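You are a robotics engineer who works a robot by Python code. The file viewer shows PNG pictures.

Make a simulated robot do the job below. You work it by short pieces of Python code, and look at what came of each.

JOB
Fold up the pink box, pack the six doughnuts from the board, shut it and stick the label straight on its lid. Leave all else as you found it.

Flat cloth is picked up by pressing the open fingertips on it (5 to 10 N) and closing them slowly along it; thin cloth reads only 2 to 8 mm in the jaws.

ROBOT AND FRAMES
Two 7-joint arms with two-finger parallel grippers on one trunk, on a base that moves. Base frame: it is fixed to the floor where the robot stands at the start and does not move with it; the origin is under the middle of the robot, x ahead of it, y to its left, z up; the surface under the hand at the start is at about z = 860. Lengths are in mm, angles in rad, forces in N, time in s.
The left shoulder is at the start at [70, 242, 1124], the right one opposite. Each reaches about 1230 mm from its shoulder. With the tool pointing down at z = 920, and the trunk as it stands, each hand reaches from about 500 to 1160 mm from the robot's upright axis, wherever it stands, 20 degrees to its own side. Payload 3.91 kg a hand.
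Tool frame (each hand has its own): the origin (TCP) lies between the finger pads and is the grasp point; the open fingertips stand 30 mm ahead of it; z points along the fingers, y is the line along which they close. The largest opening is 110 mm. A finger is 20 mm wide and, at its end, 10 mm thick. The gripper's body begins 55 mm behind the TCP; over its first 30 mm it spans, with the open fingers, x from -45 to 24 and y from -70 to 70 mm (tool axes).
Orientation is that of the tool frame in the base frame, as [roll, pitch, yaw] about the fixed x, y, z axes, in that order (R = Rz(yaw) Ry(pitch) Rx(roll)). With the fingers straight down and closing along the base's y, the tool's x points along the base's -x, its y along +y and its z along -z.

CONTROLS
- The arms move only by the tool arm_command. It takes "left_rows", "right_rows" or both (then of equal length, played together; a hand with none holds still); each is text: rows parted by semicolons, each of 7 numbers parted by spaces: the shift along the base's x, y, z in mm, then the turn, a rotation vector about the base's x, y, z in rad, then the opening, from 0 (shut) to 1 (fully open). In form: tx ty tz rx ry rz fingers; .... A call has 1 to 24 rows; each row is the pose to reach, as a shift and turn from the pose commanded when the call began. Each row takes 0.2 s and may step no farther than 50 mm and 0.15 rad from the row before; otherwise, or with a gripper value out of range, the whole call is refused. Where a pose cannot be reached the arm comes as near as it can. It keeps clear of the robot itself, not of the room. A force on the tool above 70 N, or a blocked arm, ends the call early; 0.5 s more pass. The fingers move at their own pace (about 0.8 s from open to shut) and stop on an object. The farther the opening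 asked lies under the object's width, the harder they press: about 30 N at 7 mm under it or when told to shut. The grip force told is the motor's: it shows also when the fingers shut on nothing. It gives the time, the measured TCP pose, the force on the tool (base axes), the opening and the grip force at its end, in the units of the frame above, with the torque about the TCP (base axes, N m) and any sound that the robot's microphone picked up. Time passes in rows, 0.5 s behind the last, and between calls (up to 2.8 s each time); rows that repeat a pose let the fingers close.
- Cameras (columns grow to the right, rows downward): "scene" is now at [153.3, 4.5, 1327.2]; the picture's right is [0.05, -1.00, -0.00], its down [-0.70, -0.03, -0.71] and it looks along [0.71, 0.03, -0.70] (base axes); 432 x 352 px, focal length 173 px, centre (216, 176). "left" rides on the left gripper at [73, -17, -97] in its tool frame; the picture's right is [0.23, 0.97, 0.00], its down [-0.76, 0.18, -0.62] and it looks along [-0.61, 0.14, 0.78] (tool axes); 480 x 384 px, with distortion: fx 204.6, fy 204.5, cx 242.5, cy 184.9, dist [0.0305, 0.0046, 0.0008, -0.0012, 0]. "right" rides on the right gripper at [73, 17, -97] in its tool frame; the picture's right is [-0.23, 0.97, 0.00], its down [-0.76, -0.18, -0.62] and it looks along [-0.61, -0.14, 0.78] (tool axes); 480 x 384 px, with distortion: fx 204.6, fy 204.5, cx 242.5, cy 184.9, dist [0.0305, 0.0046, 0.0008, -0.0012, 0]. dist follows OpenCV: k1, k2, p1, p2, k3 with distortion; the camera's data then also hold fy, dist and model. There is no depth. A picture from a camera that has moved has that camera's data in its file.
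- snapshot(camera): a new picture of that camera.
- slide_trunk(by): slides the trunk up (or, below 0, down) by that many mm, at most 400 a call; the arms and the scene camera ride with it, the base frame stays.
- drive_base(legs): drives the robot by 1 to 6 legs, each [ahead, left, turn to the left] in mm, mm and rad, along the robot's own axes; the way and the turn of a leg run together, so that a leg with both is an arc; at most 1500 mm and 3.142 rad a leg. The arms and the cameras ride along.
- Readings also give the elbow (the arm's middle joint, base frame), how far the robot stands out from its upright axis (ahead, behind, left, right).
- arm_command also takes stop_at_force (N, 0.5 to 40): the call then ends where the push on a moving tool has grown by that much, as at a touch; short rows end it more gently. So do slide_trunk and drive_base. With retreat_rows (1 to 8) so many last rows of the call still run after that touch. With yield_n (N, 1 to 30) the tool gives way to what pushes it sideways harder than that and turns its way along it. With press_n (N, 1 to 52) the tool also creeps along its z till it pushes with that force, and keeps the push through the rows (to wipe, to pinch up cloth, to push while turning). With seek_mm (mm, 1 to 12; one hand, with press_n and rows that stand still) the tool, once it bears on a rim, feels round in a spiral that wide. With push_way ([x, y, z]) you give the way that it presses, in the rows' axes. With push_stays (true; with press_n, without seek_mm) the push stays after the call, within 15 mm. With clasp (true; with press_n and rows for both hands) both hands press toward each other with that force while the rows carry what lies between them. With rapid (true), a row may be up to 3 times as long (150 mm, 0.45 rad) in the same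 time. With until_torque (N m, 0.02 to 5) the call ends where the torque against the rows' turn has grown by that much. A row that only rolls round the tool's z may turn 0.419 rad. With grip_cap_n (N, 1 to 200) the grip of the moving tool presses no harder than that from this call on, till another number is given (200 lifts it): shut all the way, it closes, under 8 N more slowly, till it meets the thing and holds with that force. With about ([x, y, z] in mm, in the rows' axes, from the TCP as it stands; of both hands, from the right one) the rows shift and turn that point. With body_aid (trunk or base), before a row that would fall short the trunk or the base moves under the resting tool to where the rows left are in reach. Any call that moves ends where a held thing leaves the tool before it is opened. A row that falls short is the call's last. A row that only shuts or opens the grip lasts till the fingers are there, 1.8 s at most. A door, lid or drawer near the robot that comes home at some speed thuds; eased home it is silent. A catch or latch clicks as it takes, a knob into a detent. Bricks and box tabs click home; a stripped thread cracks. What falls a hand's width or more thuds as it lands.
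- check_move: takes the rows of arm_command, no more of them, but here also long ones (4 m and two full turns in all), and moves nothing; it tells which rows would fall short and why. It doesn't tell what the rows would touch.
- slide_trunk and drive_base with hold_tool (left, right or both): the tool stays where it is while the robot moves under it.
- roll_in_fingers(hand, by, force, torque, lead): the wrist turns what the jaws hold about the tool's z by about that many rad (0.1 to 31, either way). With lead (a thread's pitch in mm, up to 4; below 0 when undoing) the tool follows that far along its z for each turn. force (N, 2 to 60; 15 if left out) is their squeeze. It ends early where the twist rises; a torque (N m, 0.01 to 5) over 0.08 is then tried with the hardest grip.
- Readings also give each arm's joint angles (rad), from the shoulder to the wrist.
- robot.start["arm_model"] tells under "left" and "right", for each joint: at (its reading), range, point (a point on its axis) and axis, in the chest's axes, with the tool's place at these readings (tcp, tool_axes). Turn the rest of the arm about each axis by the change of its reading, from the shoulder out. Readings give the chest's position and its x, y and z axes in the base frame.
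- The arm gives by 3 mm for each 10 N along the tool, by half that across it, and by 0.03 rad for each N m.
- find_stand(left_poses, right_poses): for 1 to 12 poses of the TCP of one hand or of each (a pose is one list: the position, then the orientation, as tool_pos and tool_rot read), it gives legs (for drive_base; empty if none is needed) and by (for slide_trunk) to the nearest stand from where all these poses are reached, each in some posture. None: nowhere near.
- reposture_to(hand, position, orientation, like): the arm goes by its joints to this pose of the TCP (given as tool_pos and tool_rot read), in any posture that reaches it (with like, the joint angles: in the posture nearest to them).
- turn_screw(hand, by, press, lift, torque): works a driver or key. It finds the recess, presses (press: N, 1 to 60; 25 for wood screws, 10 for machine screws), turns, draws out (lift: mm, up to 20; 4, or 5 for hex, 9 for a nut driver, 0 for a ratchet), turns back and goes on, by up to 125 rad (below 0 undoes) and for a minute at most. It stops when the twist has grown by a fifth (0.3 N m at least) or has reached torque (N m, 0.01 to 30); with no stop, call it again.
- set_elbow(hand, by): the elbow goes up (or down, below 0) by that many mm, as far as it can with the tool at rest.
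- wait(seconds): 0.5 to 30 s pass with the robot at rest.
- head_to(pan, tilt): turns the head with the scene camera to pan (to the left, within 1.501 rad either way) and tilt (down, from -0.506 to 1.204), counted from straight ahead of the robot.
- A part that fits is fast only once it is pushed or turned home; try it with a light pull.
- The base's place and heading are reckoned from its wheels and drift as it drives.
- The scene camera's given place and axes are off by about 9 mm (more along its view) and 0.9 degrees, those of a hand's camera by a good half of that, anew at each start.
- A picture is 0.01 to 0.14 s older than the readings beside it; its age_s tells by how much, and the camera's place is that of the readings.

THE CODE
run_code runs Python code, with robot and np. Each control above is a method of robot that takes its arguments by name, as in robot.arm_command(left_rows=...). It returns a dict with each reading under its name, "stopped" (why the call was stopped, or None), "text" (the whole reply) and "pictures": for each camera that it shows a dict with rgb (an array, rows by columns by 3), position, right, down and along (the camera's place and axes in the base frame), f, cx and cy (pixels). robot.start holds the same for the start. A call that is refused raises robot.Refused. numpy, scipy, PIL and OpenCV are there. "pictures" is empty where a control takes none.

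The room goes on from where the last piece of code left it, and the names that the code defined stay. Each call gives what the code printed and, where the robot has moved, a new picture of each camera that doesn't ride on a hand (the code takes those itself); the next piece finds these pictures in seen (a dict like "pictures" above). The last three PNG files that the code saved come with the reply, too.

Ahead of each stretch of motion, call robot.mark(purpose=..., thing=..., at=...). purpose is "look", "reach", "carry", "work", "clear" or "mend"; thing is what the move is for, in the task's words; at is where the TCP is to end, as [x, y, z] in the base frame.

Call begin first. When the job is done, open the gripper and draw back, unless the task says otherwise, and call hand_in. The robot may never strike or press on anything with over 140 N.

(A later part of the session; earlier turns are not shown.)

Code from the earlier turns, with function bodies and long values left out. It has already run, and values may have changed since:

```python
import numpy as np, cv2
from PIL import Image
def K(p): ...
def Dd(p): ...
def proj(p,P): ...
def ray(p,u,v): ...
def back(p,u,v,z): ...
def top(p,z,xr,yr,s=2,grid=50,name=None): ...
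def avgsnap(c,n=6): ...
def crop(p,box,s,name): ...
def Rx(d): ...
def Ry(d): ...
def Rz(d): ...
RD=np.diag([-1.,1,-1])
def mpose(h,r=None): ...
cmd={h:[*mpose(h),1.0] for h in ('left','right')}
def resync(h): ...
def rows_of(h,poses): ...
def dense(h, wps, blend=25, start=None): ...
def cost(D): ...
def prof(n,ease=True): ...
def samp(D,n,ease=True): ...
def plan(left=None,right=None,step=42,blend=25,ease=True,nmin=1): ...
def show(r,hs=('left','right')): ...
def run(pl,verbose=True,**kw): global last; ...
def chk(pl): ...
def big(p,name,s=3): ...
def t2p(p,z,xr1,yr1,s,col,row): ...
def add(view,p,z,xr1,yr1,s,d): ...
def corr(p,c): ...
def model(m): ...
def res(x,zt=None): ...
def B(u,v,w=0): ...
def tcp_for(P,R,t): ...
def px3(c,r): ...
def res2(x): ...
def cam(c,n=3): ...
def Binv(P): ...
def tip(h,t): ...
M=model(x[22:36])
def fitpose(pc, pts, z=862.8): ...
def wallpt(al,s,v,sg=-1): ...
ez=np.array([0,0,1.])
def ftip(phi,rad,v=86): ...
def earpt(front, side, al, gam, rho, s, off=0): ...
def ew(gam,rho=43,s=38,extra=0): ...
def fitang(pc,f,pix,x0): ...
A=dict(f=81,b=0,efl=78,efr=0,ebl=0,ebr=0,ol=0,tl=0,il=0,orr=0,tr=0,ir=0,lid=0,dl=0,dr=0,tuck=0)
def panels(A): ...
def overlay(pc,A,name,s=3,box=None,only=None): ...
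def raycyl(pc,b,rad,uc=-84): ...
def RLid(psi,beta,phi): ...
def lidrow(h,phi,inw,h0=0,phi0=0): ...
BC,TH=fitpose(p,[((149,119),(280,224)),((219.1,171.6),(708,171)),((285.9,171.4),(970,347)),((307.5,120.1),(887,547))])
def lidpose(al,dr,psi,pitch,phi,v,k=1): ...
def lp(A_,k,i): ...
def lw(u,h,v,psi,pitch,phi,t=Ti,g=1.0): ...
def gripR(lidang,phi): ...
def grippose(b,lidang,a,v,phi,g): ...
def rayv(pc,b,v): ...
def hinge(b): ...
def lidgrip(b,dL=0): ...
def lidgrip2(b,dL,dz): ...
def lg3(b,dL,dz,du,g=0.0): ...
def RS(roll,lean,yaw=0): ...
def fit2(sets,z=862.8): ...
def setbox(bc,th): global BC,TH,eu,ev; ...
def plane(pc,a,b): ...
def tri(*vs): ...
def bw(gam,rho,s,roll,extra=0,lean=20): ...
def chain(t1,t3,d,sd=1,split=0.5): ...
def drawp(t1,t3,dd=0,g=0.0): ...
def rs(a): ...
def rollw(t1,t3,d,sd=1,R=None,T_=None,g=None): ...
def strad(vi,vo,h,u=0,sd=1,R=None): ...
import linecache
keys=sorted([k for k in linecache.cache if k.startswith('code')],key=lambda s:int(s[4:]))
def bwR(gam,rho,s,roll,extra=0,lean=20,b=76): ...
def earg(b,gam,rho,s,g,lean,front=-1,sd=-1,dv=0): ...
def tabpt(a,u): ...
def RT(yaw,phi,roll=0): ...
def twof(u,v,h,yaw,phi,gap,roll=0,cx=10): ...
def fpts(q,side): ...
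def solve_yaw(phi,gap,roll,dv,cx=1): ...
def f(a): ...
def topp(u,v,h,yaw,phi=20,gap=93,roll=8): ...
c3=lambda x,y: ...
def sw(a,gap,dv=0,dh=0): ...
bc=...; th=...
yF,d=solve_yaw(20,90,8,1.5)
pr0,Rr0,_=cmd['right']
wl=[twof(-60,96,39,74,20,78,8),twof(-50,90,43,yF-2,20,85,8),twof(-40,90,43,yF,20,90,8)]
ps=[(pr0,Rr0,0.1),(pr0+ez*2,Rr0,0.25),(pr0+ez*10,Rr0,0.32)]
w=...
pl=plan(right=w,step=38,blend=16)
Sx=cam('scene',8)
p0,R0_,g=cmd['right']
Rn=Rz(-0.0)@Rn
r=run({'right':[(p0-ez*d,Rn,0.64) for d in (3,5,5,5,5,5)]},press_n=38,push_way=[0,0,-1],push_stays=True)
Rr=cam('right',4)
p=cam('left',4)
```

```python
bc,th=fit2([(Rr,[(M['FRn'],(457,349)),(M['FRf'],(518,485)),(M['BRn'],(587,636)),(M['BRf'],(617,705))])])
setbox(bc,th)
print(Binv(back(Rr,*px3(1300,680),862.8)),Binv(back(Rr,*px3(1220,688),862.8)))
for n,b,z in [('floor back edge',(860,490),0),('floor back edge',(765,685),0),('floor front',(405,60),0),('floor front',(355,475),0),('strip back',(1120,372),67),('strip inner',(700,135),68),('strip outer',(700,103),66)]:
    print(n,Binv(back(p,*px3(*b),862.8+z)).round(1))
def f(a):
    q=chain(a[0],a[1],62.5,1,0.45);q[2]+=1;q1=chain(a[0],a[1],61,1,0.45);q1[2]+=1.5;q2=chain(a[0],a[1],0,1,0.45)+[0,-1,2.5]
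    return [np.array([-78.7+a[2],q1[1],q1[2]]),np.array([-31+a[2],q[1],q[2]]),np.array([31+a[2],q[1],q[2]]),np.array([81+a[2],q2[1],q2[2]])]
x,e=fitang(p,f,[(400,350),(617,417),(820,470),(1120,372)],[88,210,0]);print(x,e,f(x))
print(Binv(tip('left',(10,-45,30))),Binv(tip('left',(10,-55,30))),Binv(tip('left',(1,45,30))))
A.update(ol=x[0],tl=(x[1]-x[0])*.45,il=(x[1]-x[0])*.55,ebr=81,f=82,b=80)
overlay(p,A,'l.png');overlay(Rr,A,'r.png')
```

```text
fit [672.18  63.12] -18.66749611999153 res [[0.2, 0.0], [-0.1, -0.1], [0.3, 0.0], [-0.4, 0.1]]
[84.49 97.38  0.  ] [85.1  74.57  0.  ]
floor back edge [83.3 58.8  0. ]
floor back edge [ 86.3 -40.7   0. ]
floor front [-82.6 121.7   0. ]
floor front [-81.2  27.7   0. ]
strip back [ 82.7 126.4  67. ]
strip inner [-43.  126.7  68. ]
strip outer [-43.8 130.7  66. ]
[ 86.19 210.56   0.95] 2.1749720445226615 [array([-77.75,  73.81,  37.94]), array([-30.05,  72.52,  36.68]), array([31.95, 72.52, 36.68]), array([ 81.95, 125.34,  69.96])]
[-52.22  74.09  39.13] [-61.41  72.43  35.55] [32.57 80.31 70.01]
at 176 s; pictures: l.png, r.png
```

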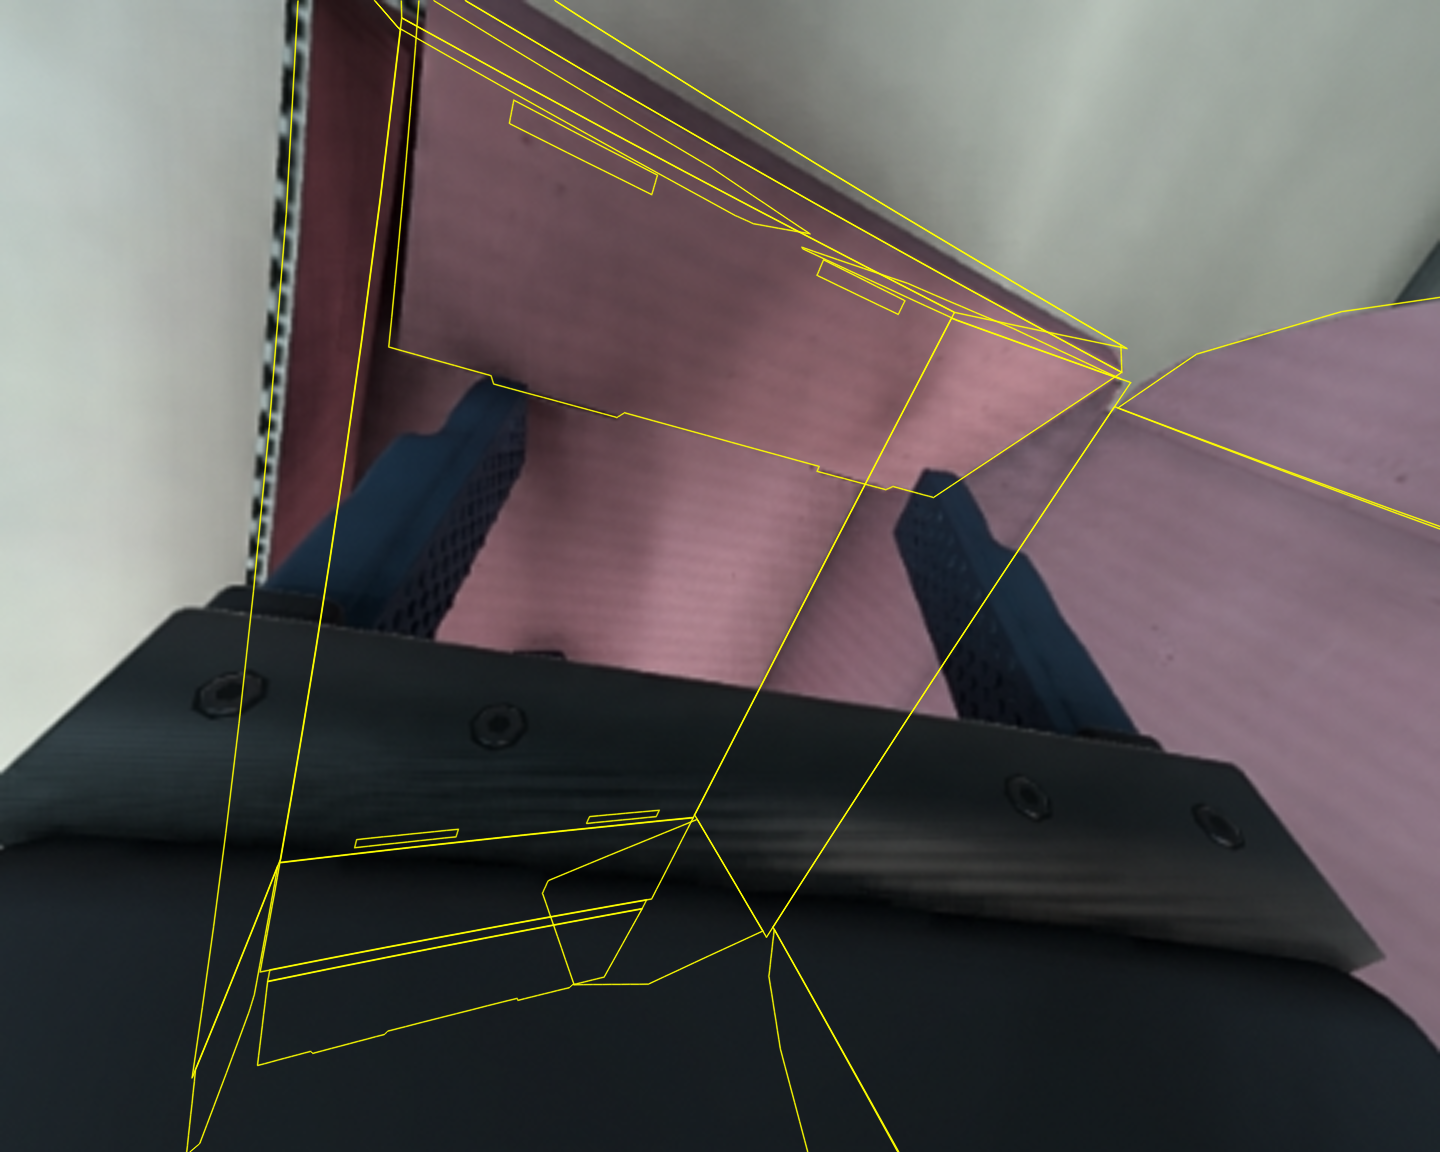

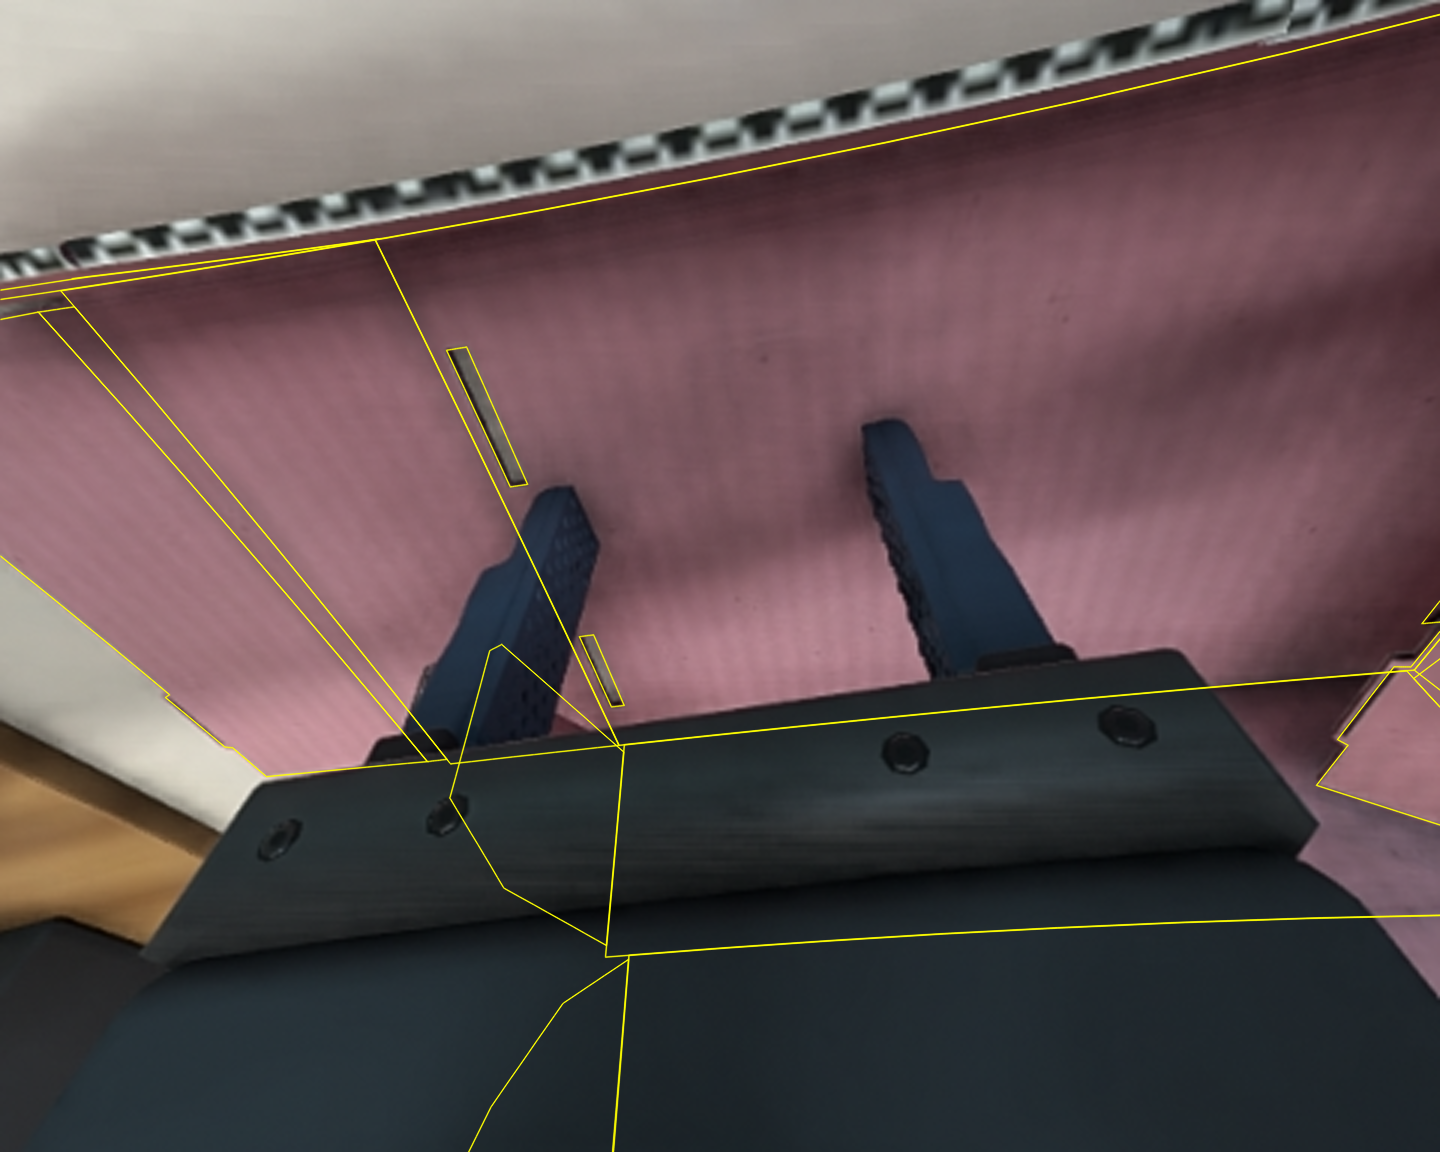

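```python
resync('left')
P_=[(-50,79,45),(-46,86,50.5),(-43,93,52),(-42,101,48),(-42,109,44.5),(-42,116,42.5),(-42,120.5,42),(-42,122.5,41.5)]
ps=[twof(*q,yF-max(0,3-i),20,90,8) for i,q in enumerate(P_)]
robot.mark(purpose='work',thing='pink box left inner wall (press out against the ears)',at=list(ps[-1][0]))
r=run({'left':ps})
print(Binv(tip('left',(10,-45,30))),Binv(tip('left',(1,45,30))),r['right_force'],r['right_tool_pos'],r['left_elbow'])
A.update(ol=88,tl=72,il=105)
p=cam('left',4);overlay(p,A,'l.png',only=['floor','ol','tl','il','f']);Rr=cam('right',3);overlay(Rr,A,'r.png')
```

```text
left pos [699.4, 159.9, 955.9] rot [2.787, -0.113, 1.437] F [0.7, -2.4, 1.8] T [-0.08, -0.01, 0.09] gap 89.9 gf 0.0 q [1.902, 0.63, -1.895, 2.108, 1.349, -1.349, -0.223]
t 177.9 stopped: stopped in row 8 (right hand): the force on the tool passed its limit at 119 N (the readings are from after the stop); the commanded pose is now the measured one | left joints allow a turn about the tool's z of: [2.793, -3.316] / stops so far: 2, the hardest at 119 N / stopped in row 8 (right hand): the force on the tool passed its limit at 119 N (the readings are from after the stop); the commanded pose is now the measured one
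[-39.23 108.93  50.75] [ 46.   112.8   80.78] [1.6, 1.2, 5.7] [635.0, 0.6, 892.3] [503.9, 623.3, 1249.6]
at 178 s; hardest force stop 119 N; pictures: scene, l.png, r.png
```

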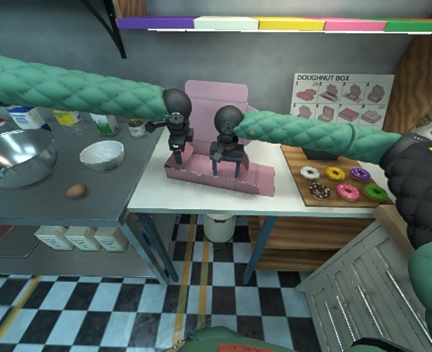

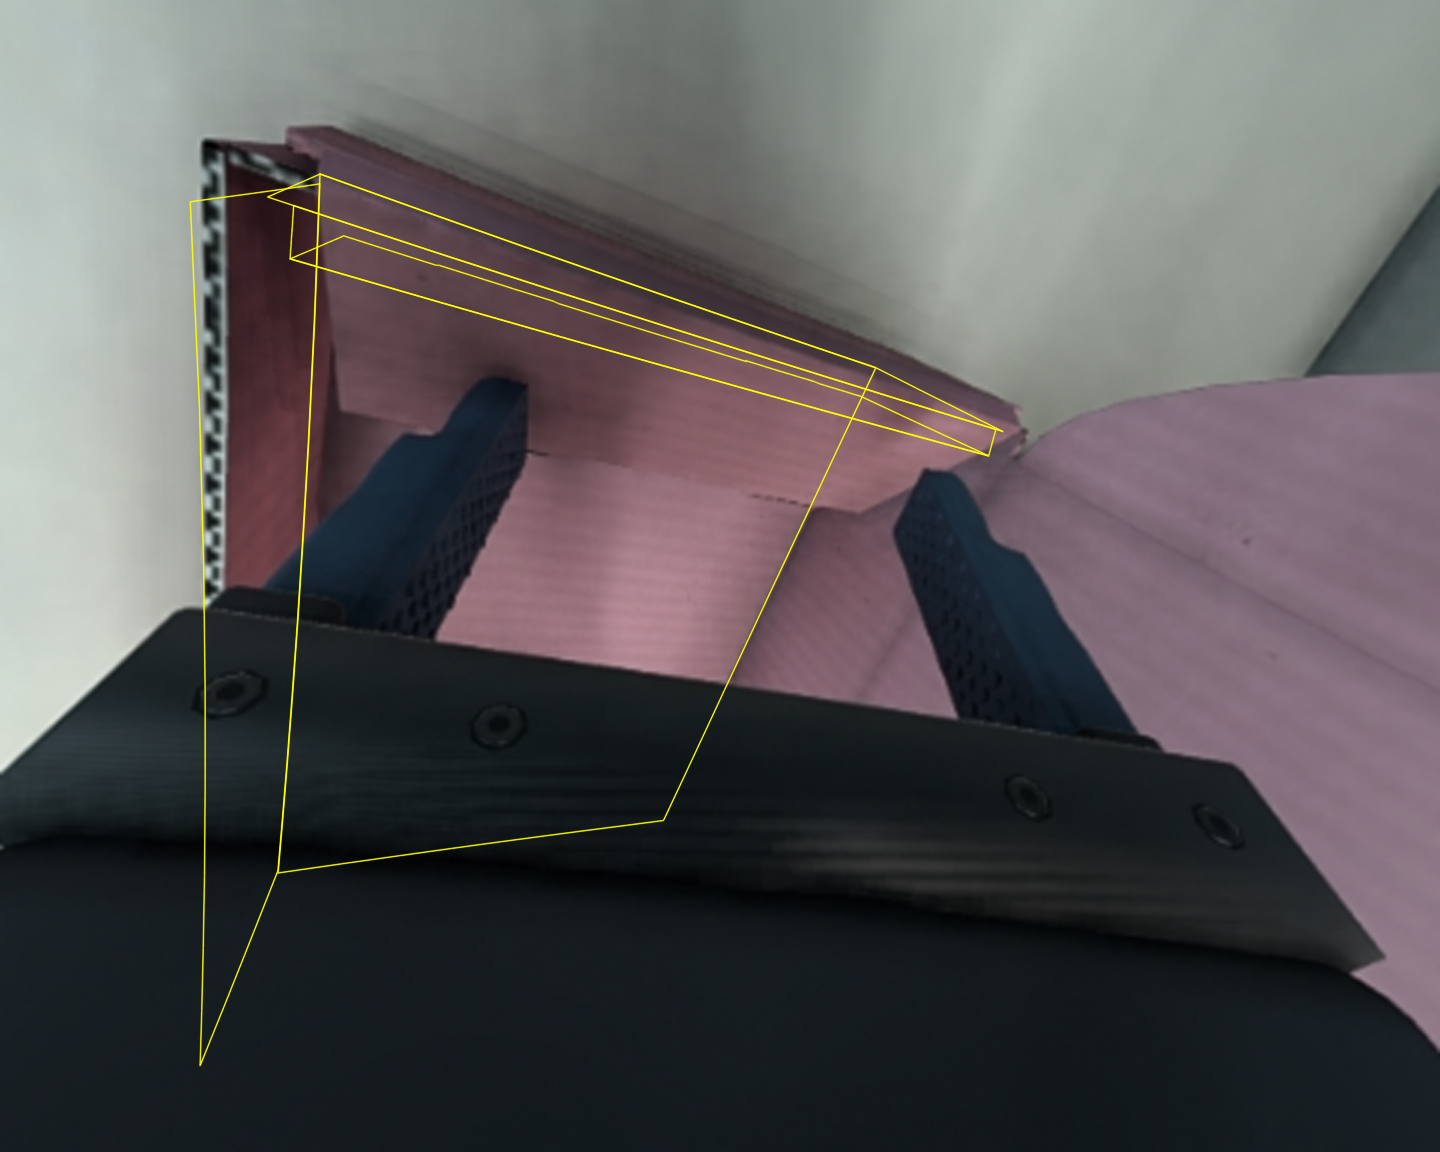

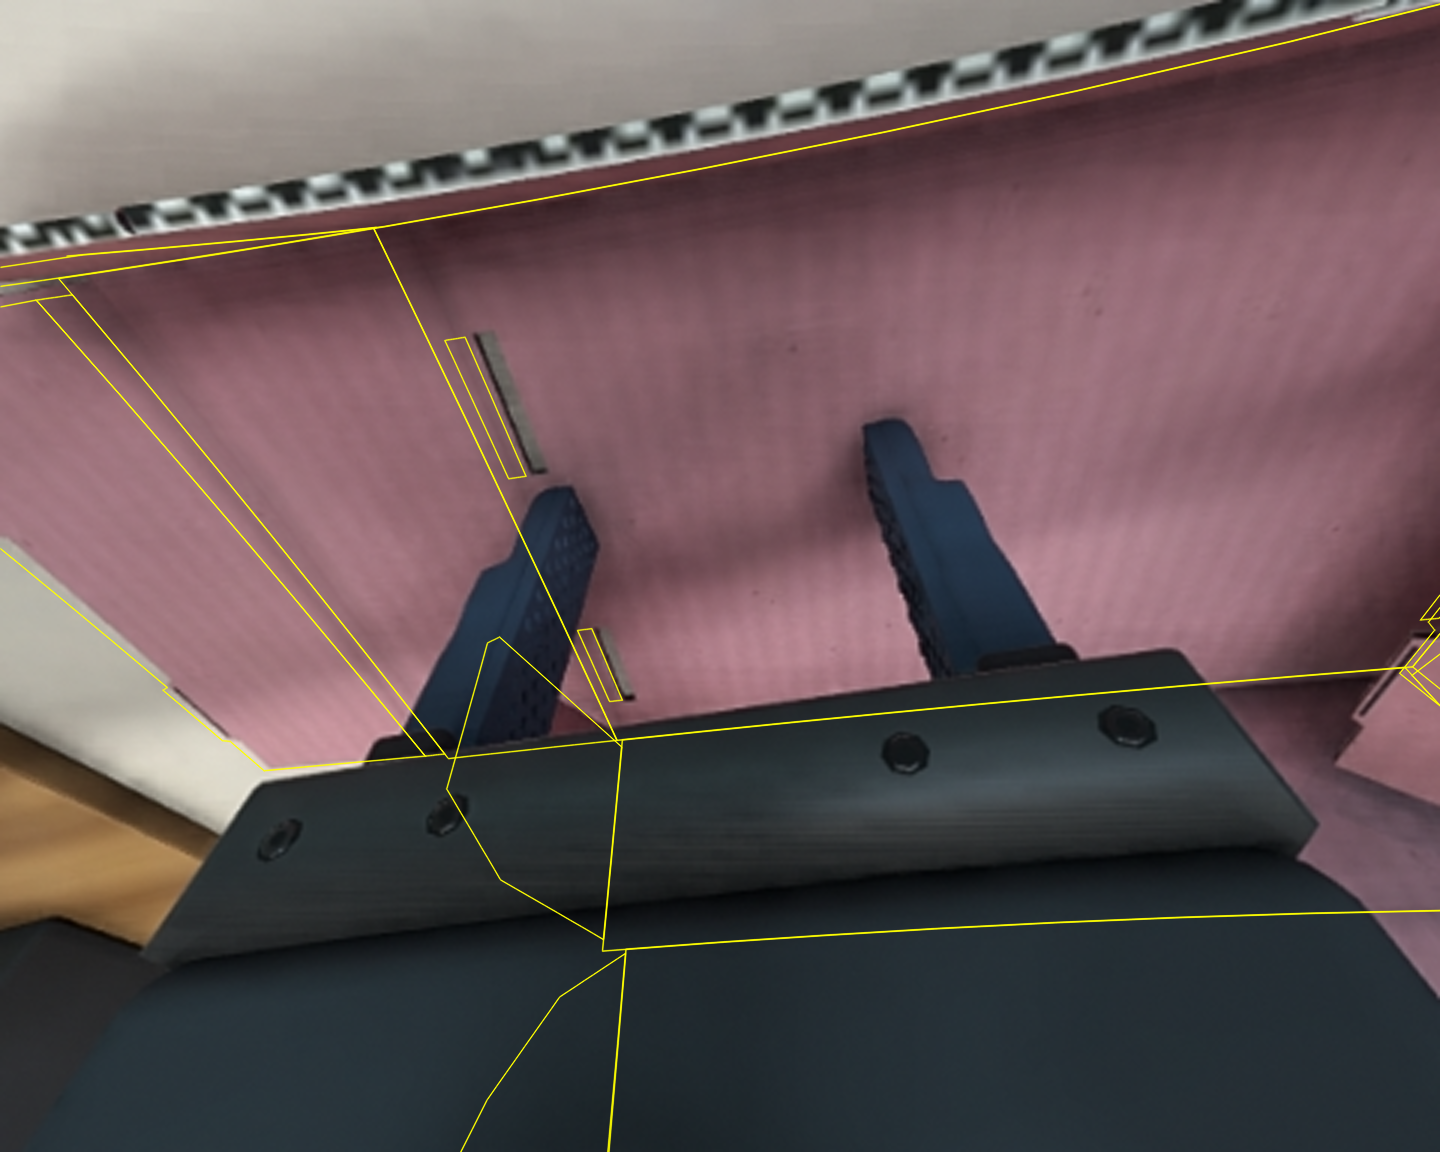

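```python
bc,th=fit2([(Rr,[(M['FRn'],(485,333)),(M['FRf'],(538,472)),(M['BRn'],(600,628)),(M['BRf'],(629,699))])])
setbox(bc,th)
for n,b,z in [('floor back edge',(815,510),0),('floor back edge',(730,680),0),('strip back',(1020,425),67),('strip inner',(320,195),68),('strip outer',(318,155),66),('front top',(212,150),62),('front top',(214,590),62),('lid crease',(860,695),63),('lid crease',(1012,460),63)]:
    print(n,Binv(back(p,*px3(*b),862.8+z)).round(1))
def f(a):
    q=chain(a[0],a[1],62.5,1,0.45);q[2]+=1;q1=chain(a[0],a[1],61,1,0.45);q1[2]+=1.5;q2=chain(a[0],a[1],0,1,0.45)+[0,-1,2.5]
    return [np.array([-78.7+a[2],q1[1],q1[2]]),np.array([-31+a[2],q[1],q[2]]),np.array([31+a[2],q[1],q[2]]),np.array([81+a[2],q2[1],q2[2]]),np.array([-81+a[2],q2[1],q2[2]])]
x,e=fitang(p,f,[(340,410),(540,452),(752,494),(1020,425),(320,195)],[88,220,0]);print(x,e,f(x))
print(Binv(tip('left',(10,-45,30))),Binv(tip('right',(0,0,30))))
A.update(ol=x[0],tl=(x[1]-x[0])*.45,il=(x[1]-x[0])*.55,ebr=72,f=82,b=80)
Sx=cam('scene',8);overlay(Sx,A,'s.png',8,(150,75,300,205))
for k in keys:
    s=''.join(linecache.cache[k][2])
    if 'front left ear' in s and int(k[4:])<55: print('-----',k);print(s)
```

```text
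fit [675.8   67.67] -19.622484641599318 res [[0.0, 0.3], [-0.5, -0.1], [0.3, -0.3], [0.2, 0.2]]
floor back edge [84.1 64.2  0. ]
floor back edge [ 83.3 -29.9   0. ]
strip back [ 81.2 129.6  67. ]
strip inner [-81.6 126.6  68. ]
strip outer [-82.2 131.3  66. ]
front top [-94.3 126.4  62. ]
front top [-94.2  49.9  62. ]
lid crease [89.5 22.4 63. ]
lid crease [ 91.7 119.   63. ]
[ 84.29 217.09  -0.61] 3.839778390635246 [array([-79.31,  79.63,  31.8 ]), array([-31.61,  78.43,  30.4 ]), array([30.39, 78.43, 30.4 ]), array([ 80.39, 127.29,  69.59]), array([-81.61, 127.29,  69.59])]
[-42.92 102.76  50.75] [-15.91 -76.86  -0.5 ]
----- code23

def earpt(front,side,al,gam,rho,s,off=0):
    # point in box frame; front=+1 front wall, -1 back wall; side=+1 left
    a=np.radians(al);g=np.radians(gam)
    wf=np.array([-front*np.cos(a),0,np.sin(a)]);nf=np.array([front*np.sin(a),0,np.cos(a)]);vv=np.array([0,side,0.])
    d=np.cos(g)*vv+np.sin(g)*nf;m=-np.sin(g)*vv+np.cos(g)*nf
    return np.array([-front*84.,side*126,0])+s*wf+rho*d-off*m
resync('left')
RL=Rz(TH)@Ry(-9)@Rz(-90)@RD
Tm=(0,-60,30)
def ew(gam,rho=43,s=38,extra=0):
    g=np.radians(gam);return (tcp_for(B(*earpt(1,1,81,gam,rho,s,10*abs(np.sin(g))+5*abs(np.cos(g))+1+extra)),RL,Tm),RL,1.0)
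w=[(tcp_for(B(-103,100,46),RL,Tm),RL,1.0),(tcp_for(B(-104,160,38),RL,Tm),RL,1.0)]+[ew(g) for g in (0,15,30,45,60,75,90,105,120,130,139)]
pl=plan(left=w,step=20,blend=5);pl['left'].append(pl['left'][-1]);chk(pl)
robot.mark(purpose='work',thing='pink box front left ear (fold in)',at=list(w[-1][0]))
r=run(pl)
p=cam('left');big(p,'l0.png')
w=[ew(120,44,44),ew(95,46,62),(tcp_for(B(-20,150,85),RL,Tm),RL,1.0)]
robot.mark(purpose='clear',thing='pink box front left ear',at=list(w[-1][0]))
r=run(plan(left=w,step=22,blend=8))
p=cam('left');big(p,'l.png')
at 178 s; pictures: s.png
```

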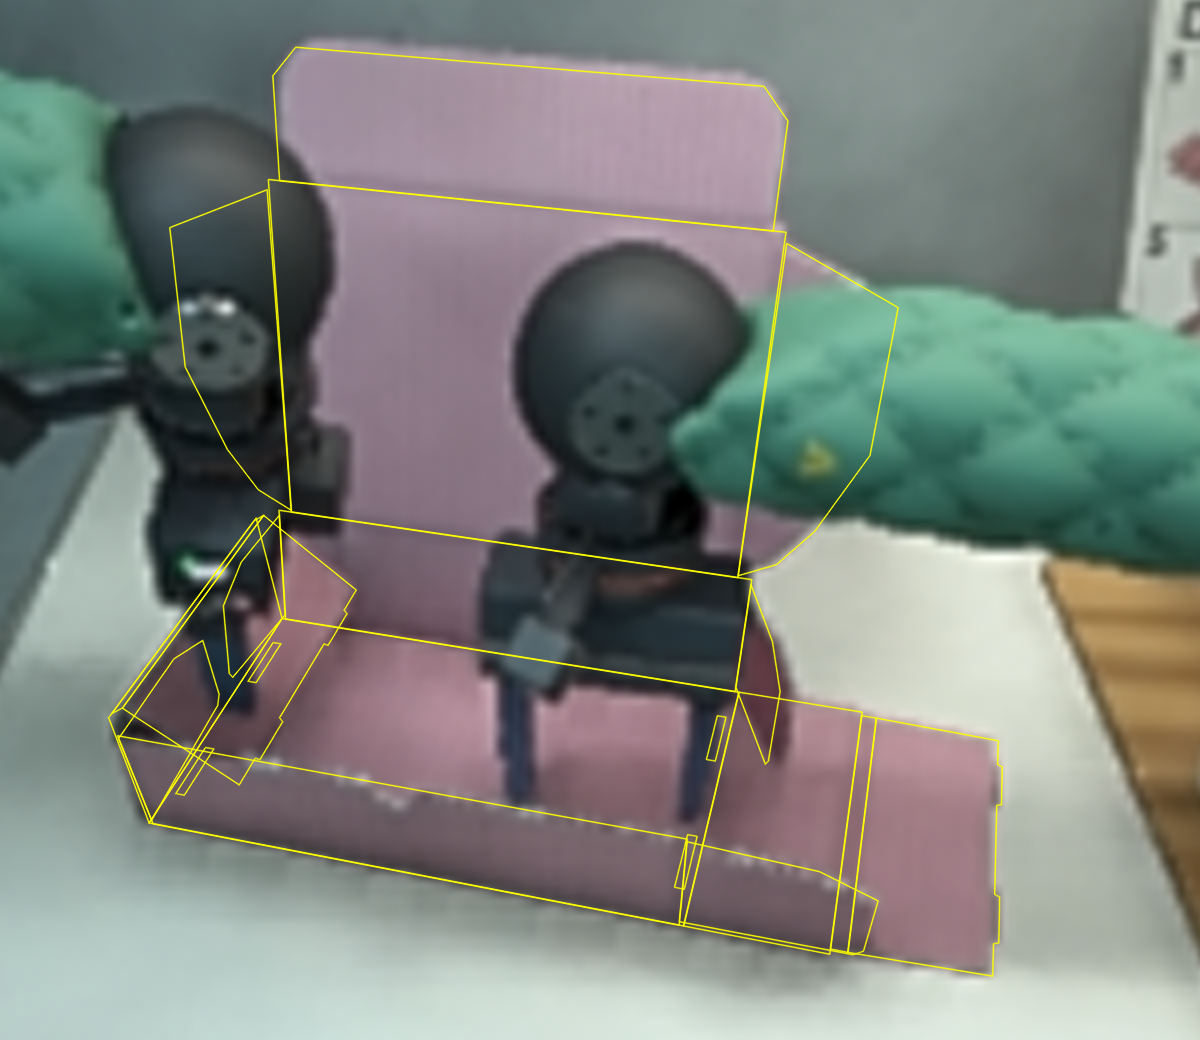

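```python
resync('left');resync('right');cmd['right'][2]=0.64;cmd['left'][2]=90/110
w=[twof(-43,102,51,68,21,88,6),twof(-43,101.5,51,54,22,84,3),twof(-43,101,51,38,22,76),twof(-43,101,51,22,20,64),twof(-43,101,51,9,13,50),twof(-43,101,51,2,5,39),twof(-43,101,51,0,0,35)]
for q in w:
    hi=fpts(q,1);m=(hi[:,1]>119)&(hi[:,1]<136)
    print('hi min h over wall',hi[m,2].min().round(1) if m.any() else None,Binv(q[0]+q[1]@np.array([10,q[2]*55,30])).round(1),Binv(q[0]+q[1]@np.array([-10,q[2]*55,30])).round(1))
pl=plan(left=w,step=36,blend=6)
pr0,Rr0,g=cmd['right'];n=len(pl['left']);pl['right']=[(pr0-ez*3.5,Rr0,g)]*n
chk(pl)
robot.mark(purpose='mend',thing='pink box left wall (take it between the jaws again)',at=list(w[-1][0]))
r=run(pl);print(Binv(tip('left',(10,-17.5,30))),r['left_elbow'])
p=cam('left',4);overlay(p,A,'l.png');Rr=cam('right',3);overlay(Rr,A,'r.png')
```

```text
hi min h over wall 84.6 [ 33.2 129.3  85.6] [ 40.7 110.9  83.6]
hi min h over wall 84.0 [ 20.  145.6  84.8] [ 31.8 129.4  84. ]
hi min h over wall 116.6 [  0.4 156.5  79.5] [ 16.1 144.2  79.5]
hi min h over wall 129.3 [-20.5 156.8  72.9] [ -1.9 149.3  72.9]
hi min h over wall 120.7 [-35.4 149.1  62.2] [-15.6 146.   62.2]
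hi min h over wall 94.2 [-41.6 139.8  54.4] [-21.7 139.1  54.4]
hi min h over wall 51.0 [-43. 136.  51.] [-23. 136.  51.]
16 rows: every row is in reach
left pos [683.0, 190.3, 943.0] rot [3.129, 0.003, 2.794] F [1.7, 0.3, 2.4] T [-0.02, 0.04, 0.0] gap 36.3 gf 2.5 q [1.78, 0.702, -1.777, 2.016, 1.669, -1.447, 0.942]
right pos [634.0, 1.7, 893.5] rot [3.141, 0.0, 2.883] F [-0.4, -0.5, 10.4] T [-0.03, 0.03, 0.05] gap 70.1 gf 0.0 q [1.368, 0.714, -1.395, 2.115, -1.689, 1.684, -1.499]
t 182.2 stopped: None | left joints allow a turn about the tool's z of: [3.84, -2.094] / right joints allow a turn about the tool's z of: [4.538, -1.396] / stops so far: 2, the hardest at 119 N
[-44.39 100.86  49.95] [494.5, 652.2, 1199.4]
at 182 s; pictures: scene, l.png, r.png
```

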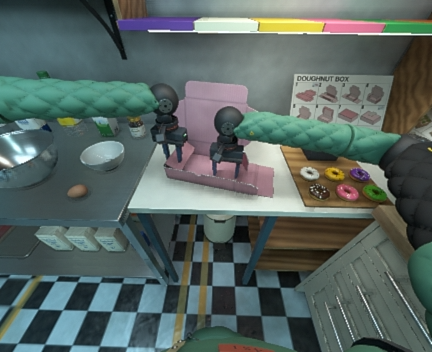

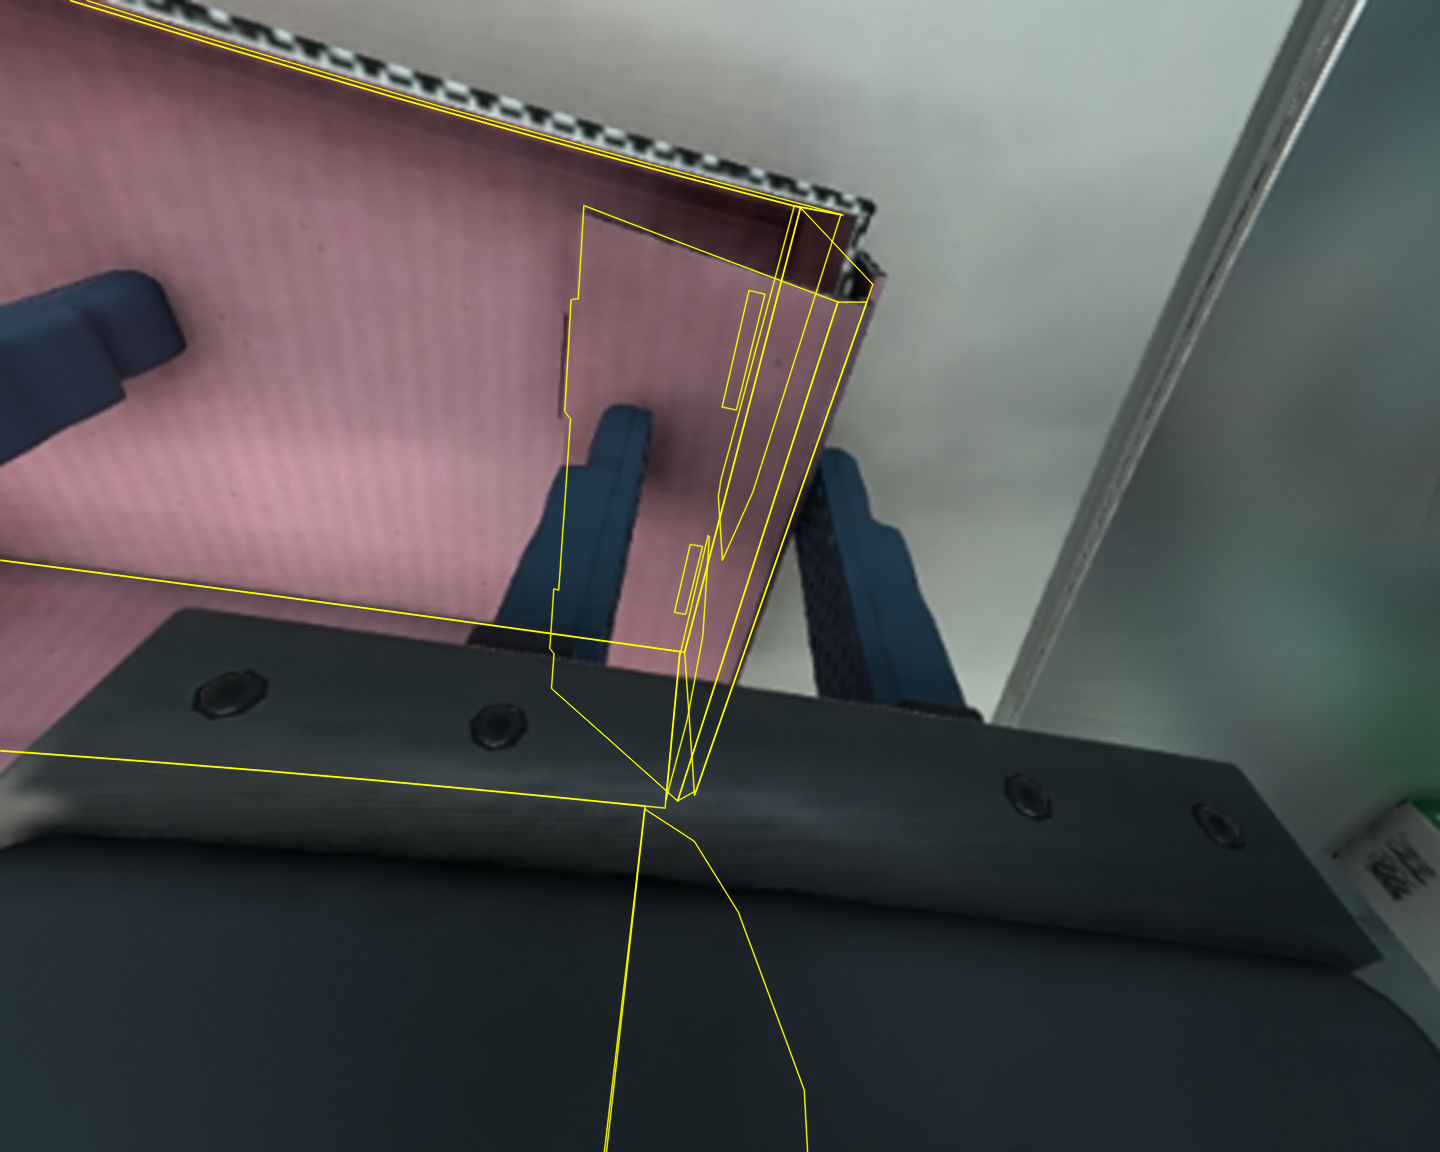

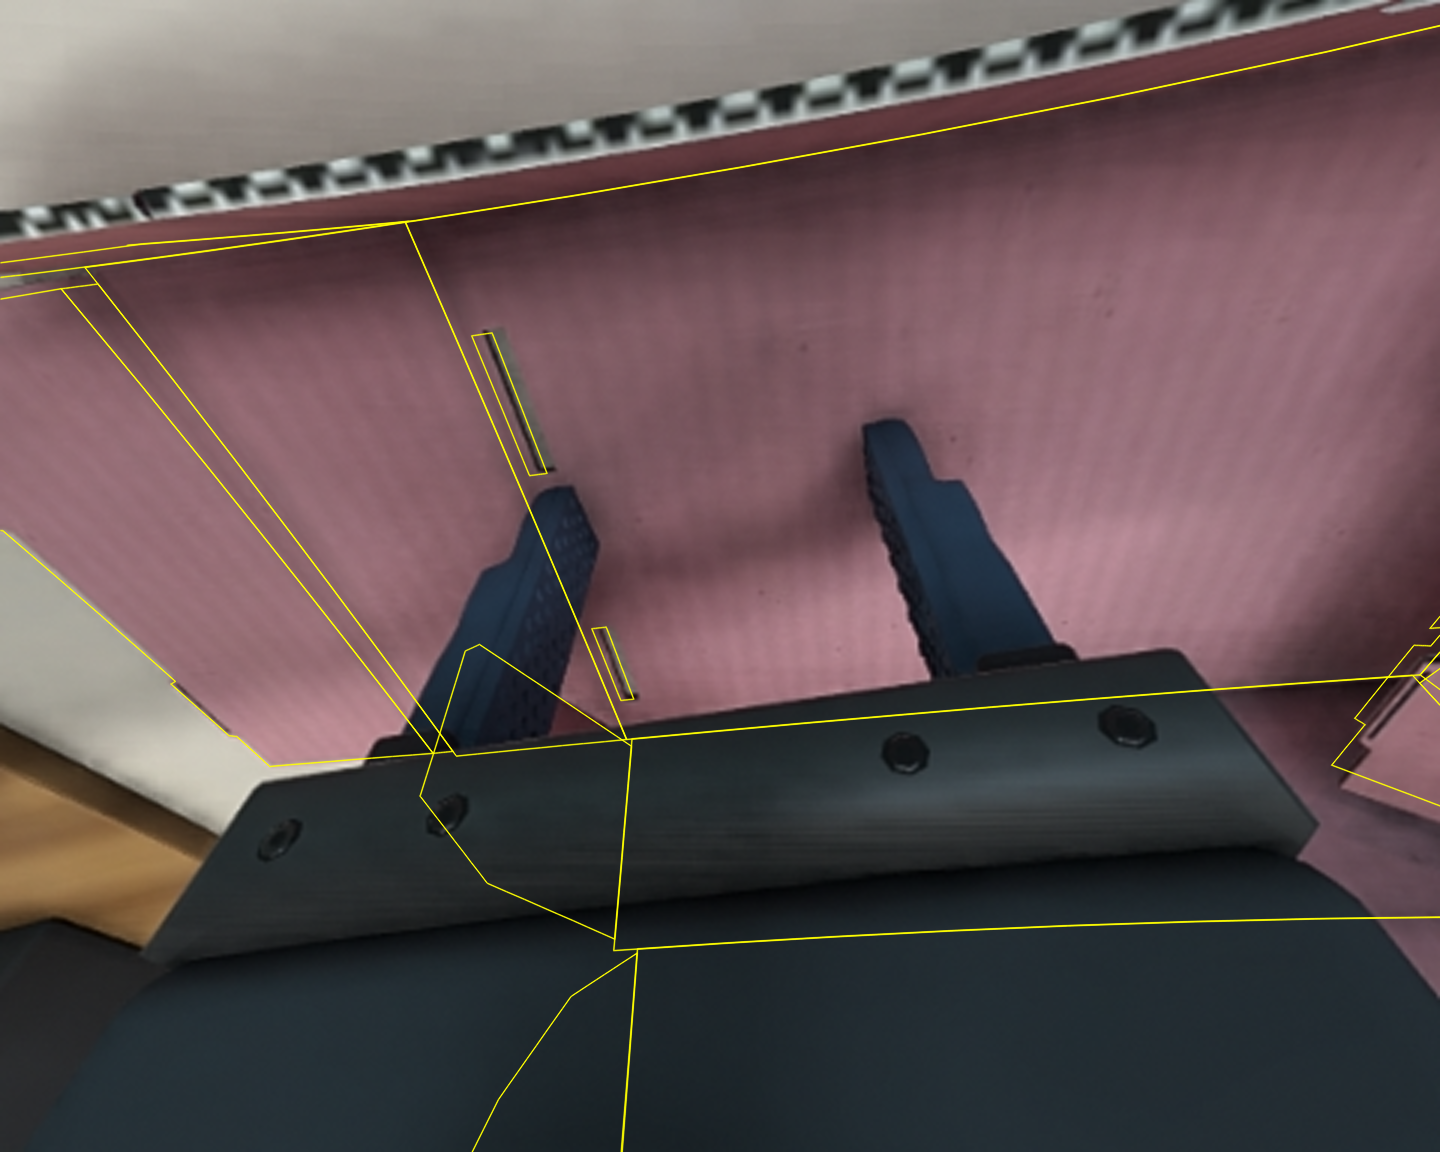

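```python
bc,th=fit2([(Rr,[(M['FRn'],(494,329)),(M['FRf'],(547,471)),(M['BRn'],(604,627)),(M['BRf'],(632,699))])]);setbox(bc,th)
resync('left');print(Binv(mpose('left')[0]))
RV=RS(0,0,0);uL=float(Binv(mpose('left')[0])[0])
ps=[strad(a,b,h,uL) for a,b,h in [(100,134.5,48),(100,133.5,45.5),(100.5,133,43),(100.5,133,41)]]
robot.mark(purpose='work',thing='pink box left wall (hold down)',at=list(ps[-1][0]))
r=run({'left':ps},stop_at_force=22)
resync('right');cmd['right'][2]=0.64
RP=Rz(TH-90)@RD
def few(gam,rho=58,s=24,extra=0,f=81):
    g=np.radians(gam);return (tcp_for(B(*earpt(1,-1,f,gam,rho,s,10*abs(np.sin(g))+10*abs(np.cos(g))+3+extra)),RP,(0,0,30)),RP,0.0)
w=[(B(-18,-78,100),RS(0,0,-4),0.5),(B(-70,-130,118),RS(0,0,-48),0.2),(B(-116,-186,106),RP,0.0),few(0,60,24,12)]
pl=plan(right=w,step=44,blend=20);chk(pl)
robot.mark(purpose='reach',thing='pink box front right ear',at=list(w[-1][0]))
r=run(pl);print(Binv(tip('right',(0,0,30))),r['right_elbow'],r['left_force'],r['left_gripper_force'])
Rr=cam('right',3);overlay(Rr,A,'r.png');Sx=cam('scene',8);overlay(Sx,A,'s.png',8,(150,75,300,215))
```

```text
fit [677.54  69.4 ] -20.24571514899274 res [[-0.3, 0.2], [-0.2, 0.1], [0.2, -0.4], [0.4, 0.1]]
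[-36.72 115.32  80.2 ]
left pos [681.9, 190.6, 933.0] rot [-3.133, -0.002, 2.791] F [0.0, 0.5, 0.9] T [-0.14, 0.03, 0.02] gap 34.9 gf 6.8 q [1.763, 0.709, -1.773, 2.014, 1.67, -1.431, 0.93]
t 184.2 stopped: stopped in row 4 (left hand): the held thing left the tool; the commanded pose is now the measured one | left joints allow a turn about the tool's z of: [3.84, -2.094] / stops so far: 2, the hardest at 119 N / stopped in row 4 (left hand): the held thing left the tool; the commanded pose is now the measured one
16 rows: every row is in reach
right pos [574.0, -26.4, 978.8] rot [3.138, -0.001, 2.013] F [0.3, 1.3, -0.4] T [0.02, 0.01, -0.03] gap 14.9 gf 0.0 q [1.447, 0.785, -1.3, 2.265, -1.536, 1.765, -0.539]
t 186.5 stopped: stopped in row 10 (left hand): the held thing left the tool; the commanded pose is now the measured one | right joints allow a turn about the tool's z of: [3.491, -2.443] / stops so far: 2, the hardest at 119 N / stopped in row 10 (left hand): the held thing left the tool; the commanded pose is now the measured one
[ -63.94 -125.61   86.  ] [477.7, -509.7, 1076.4] [0.2, 0.7, 1.5] 1.4
at 186 s; pictures: scene, r.png, s.png
```

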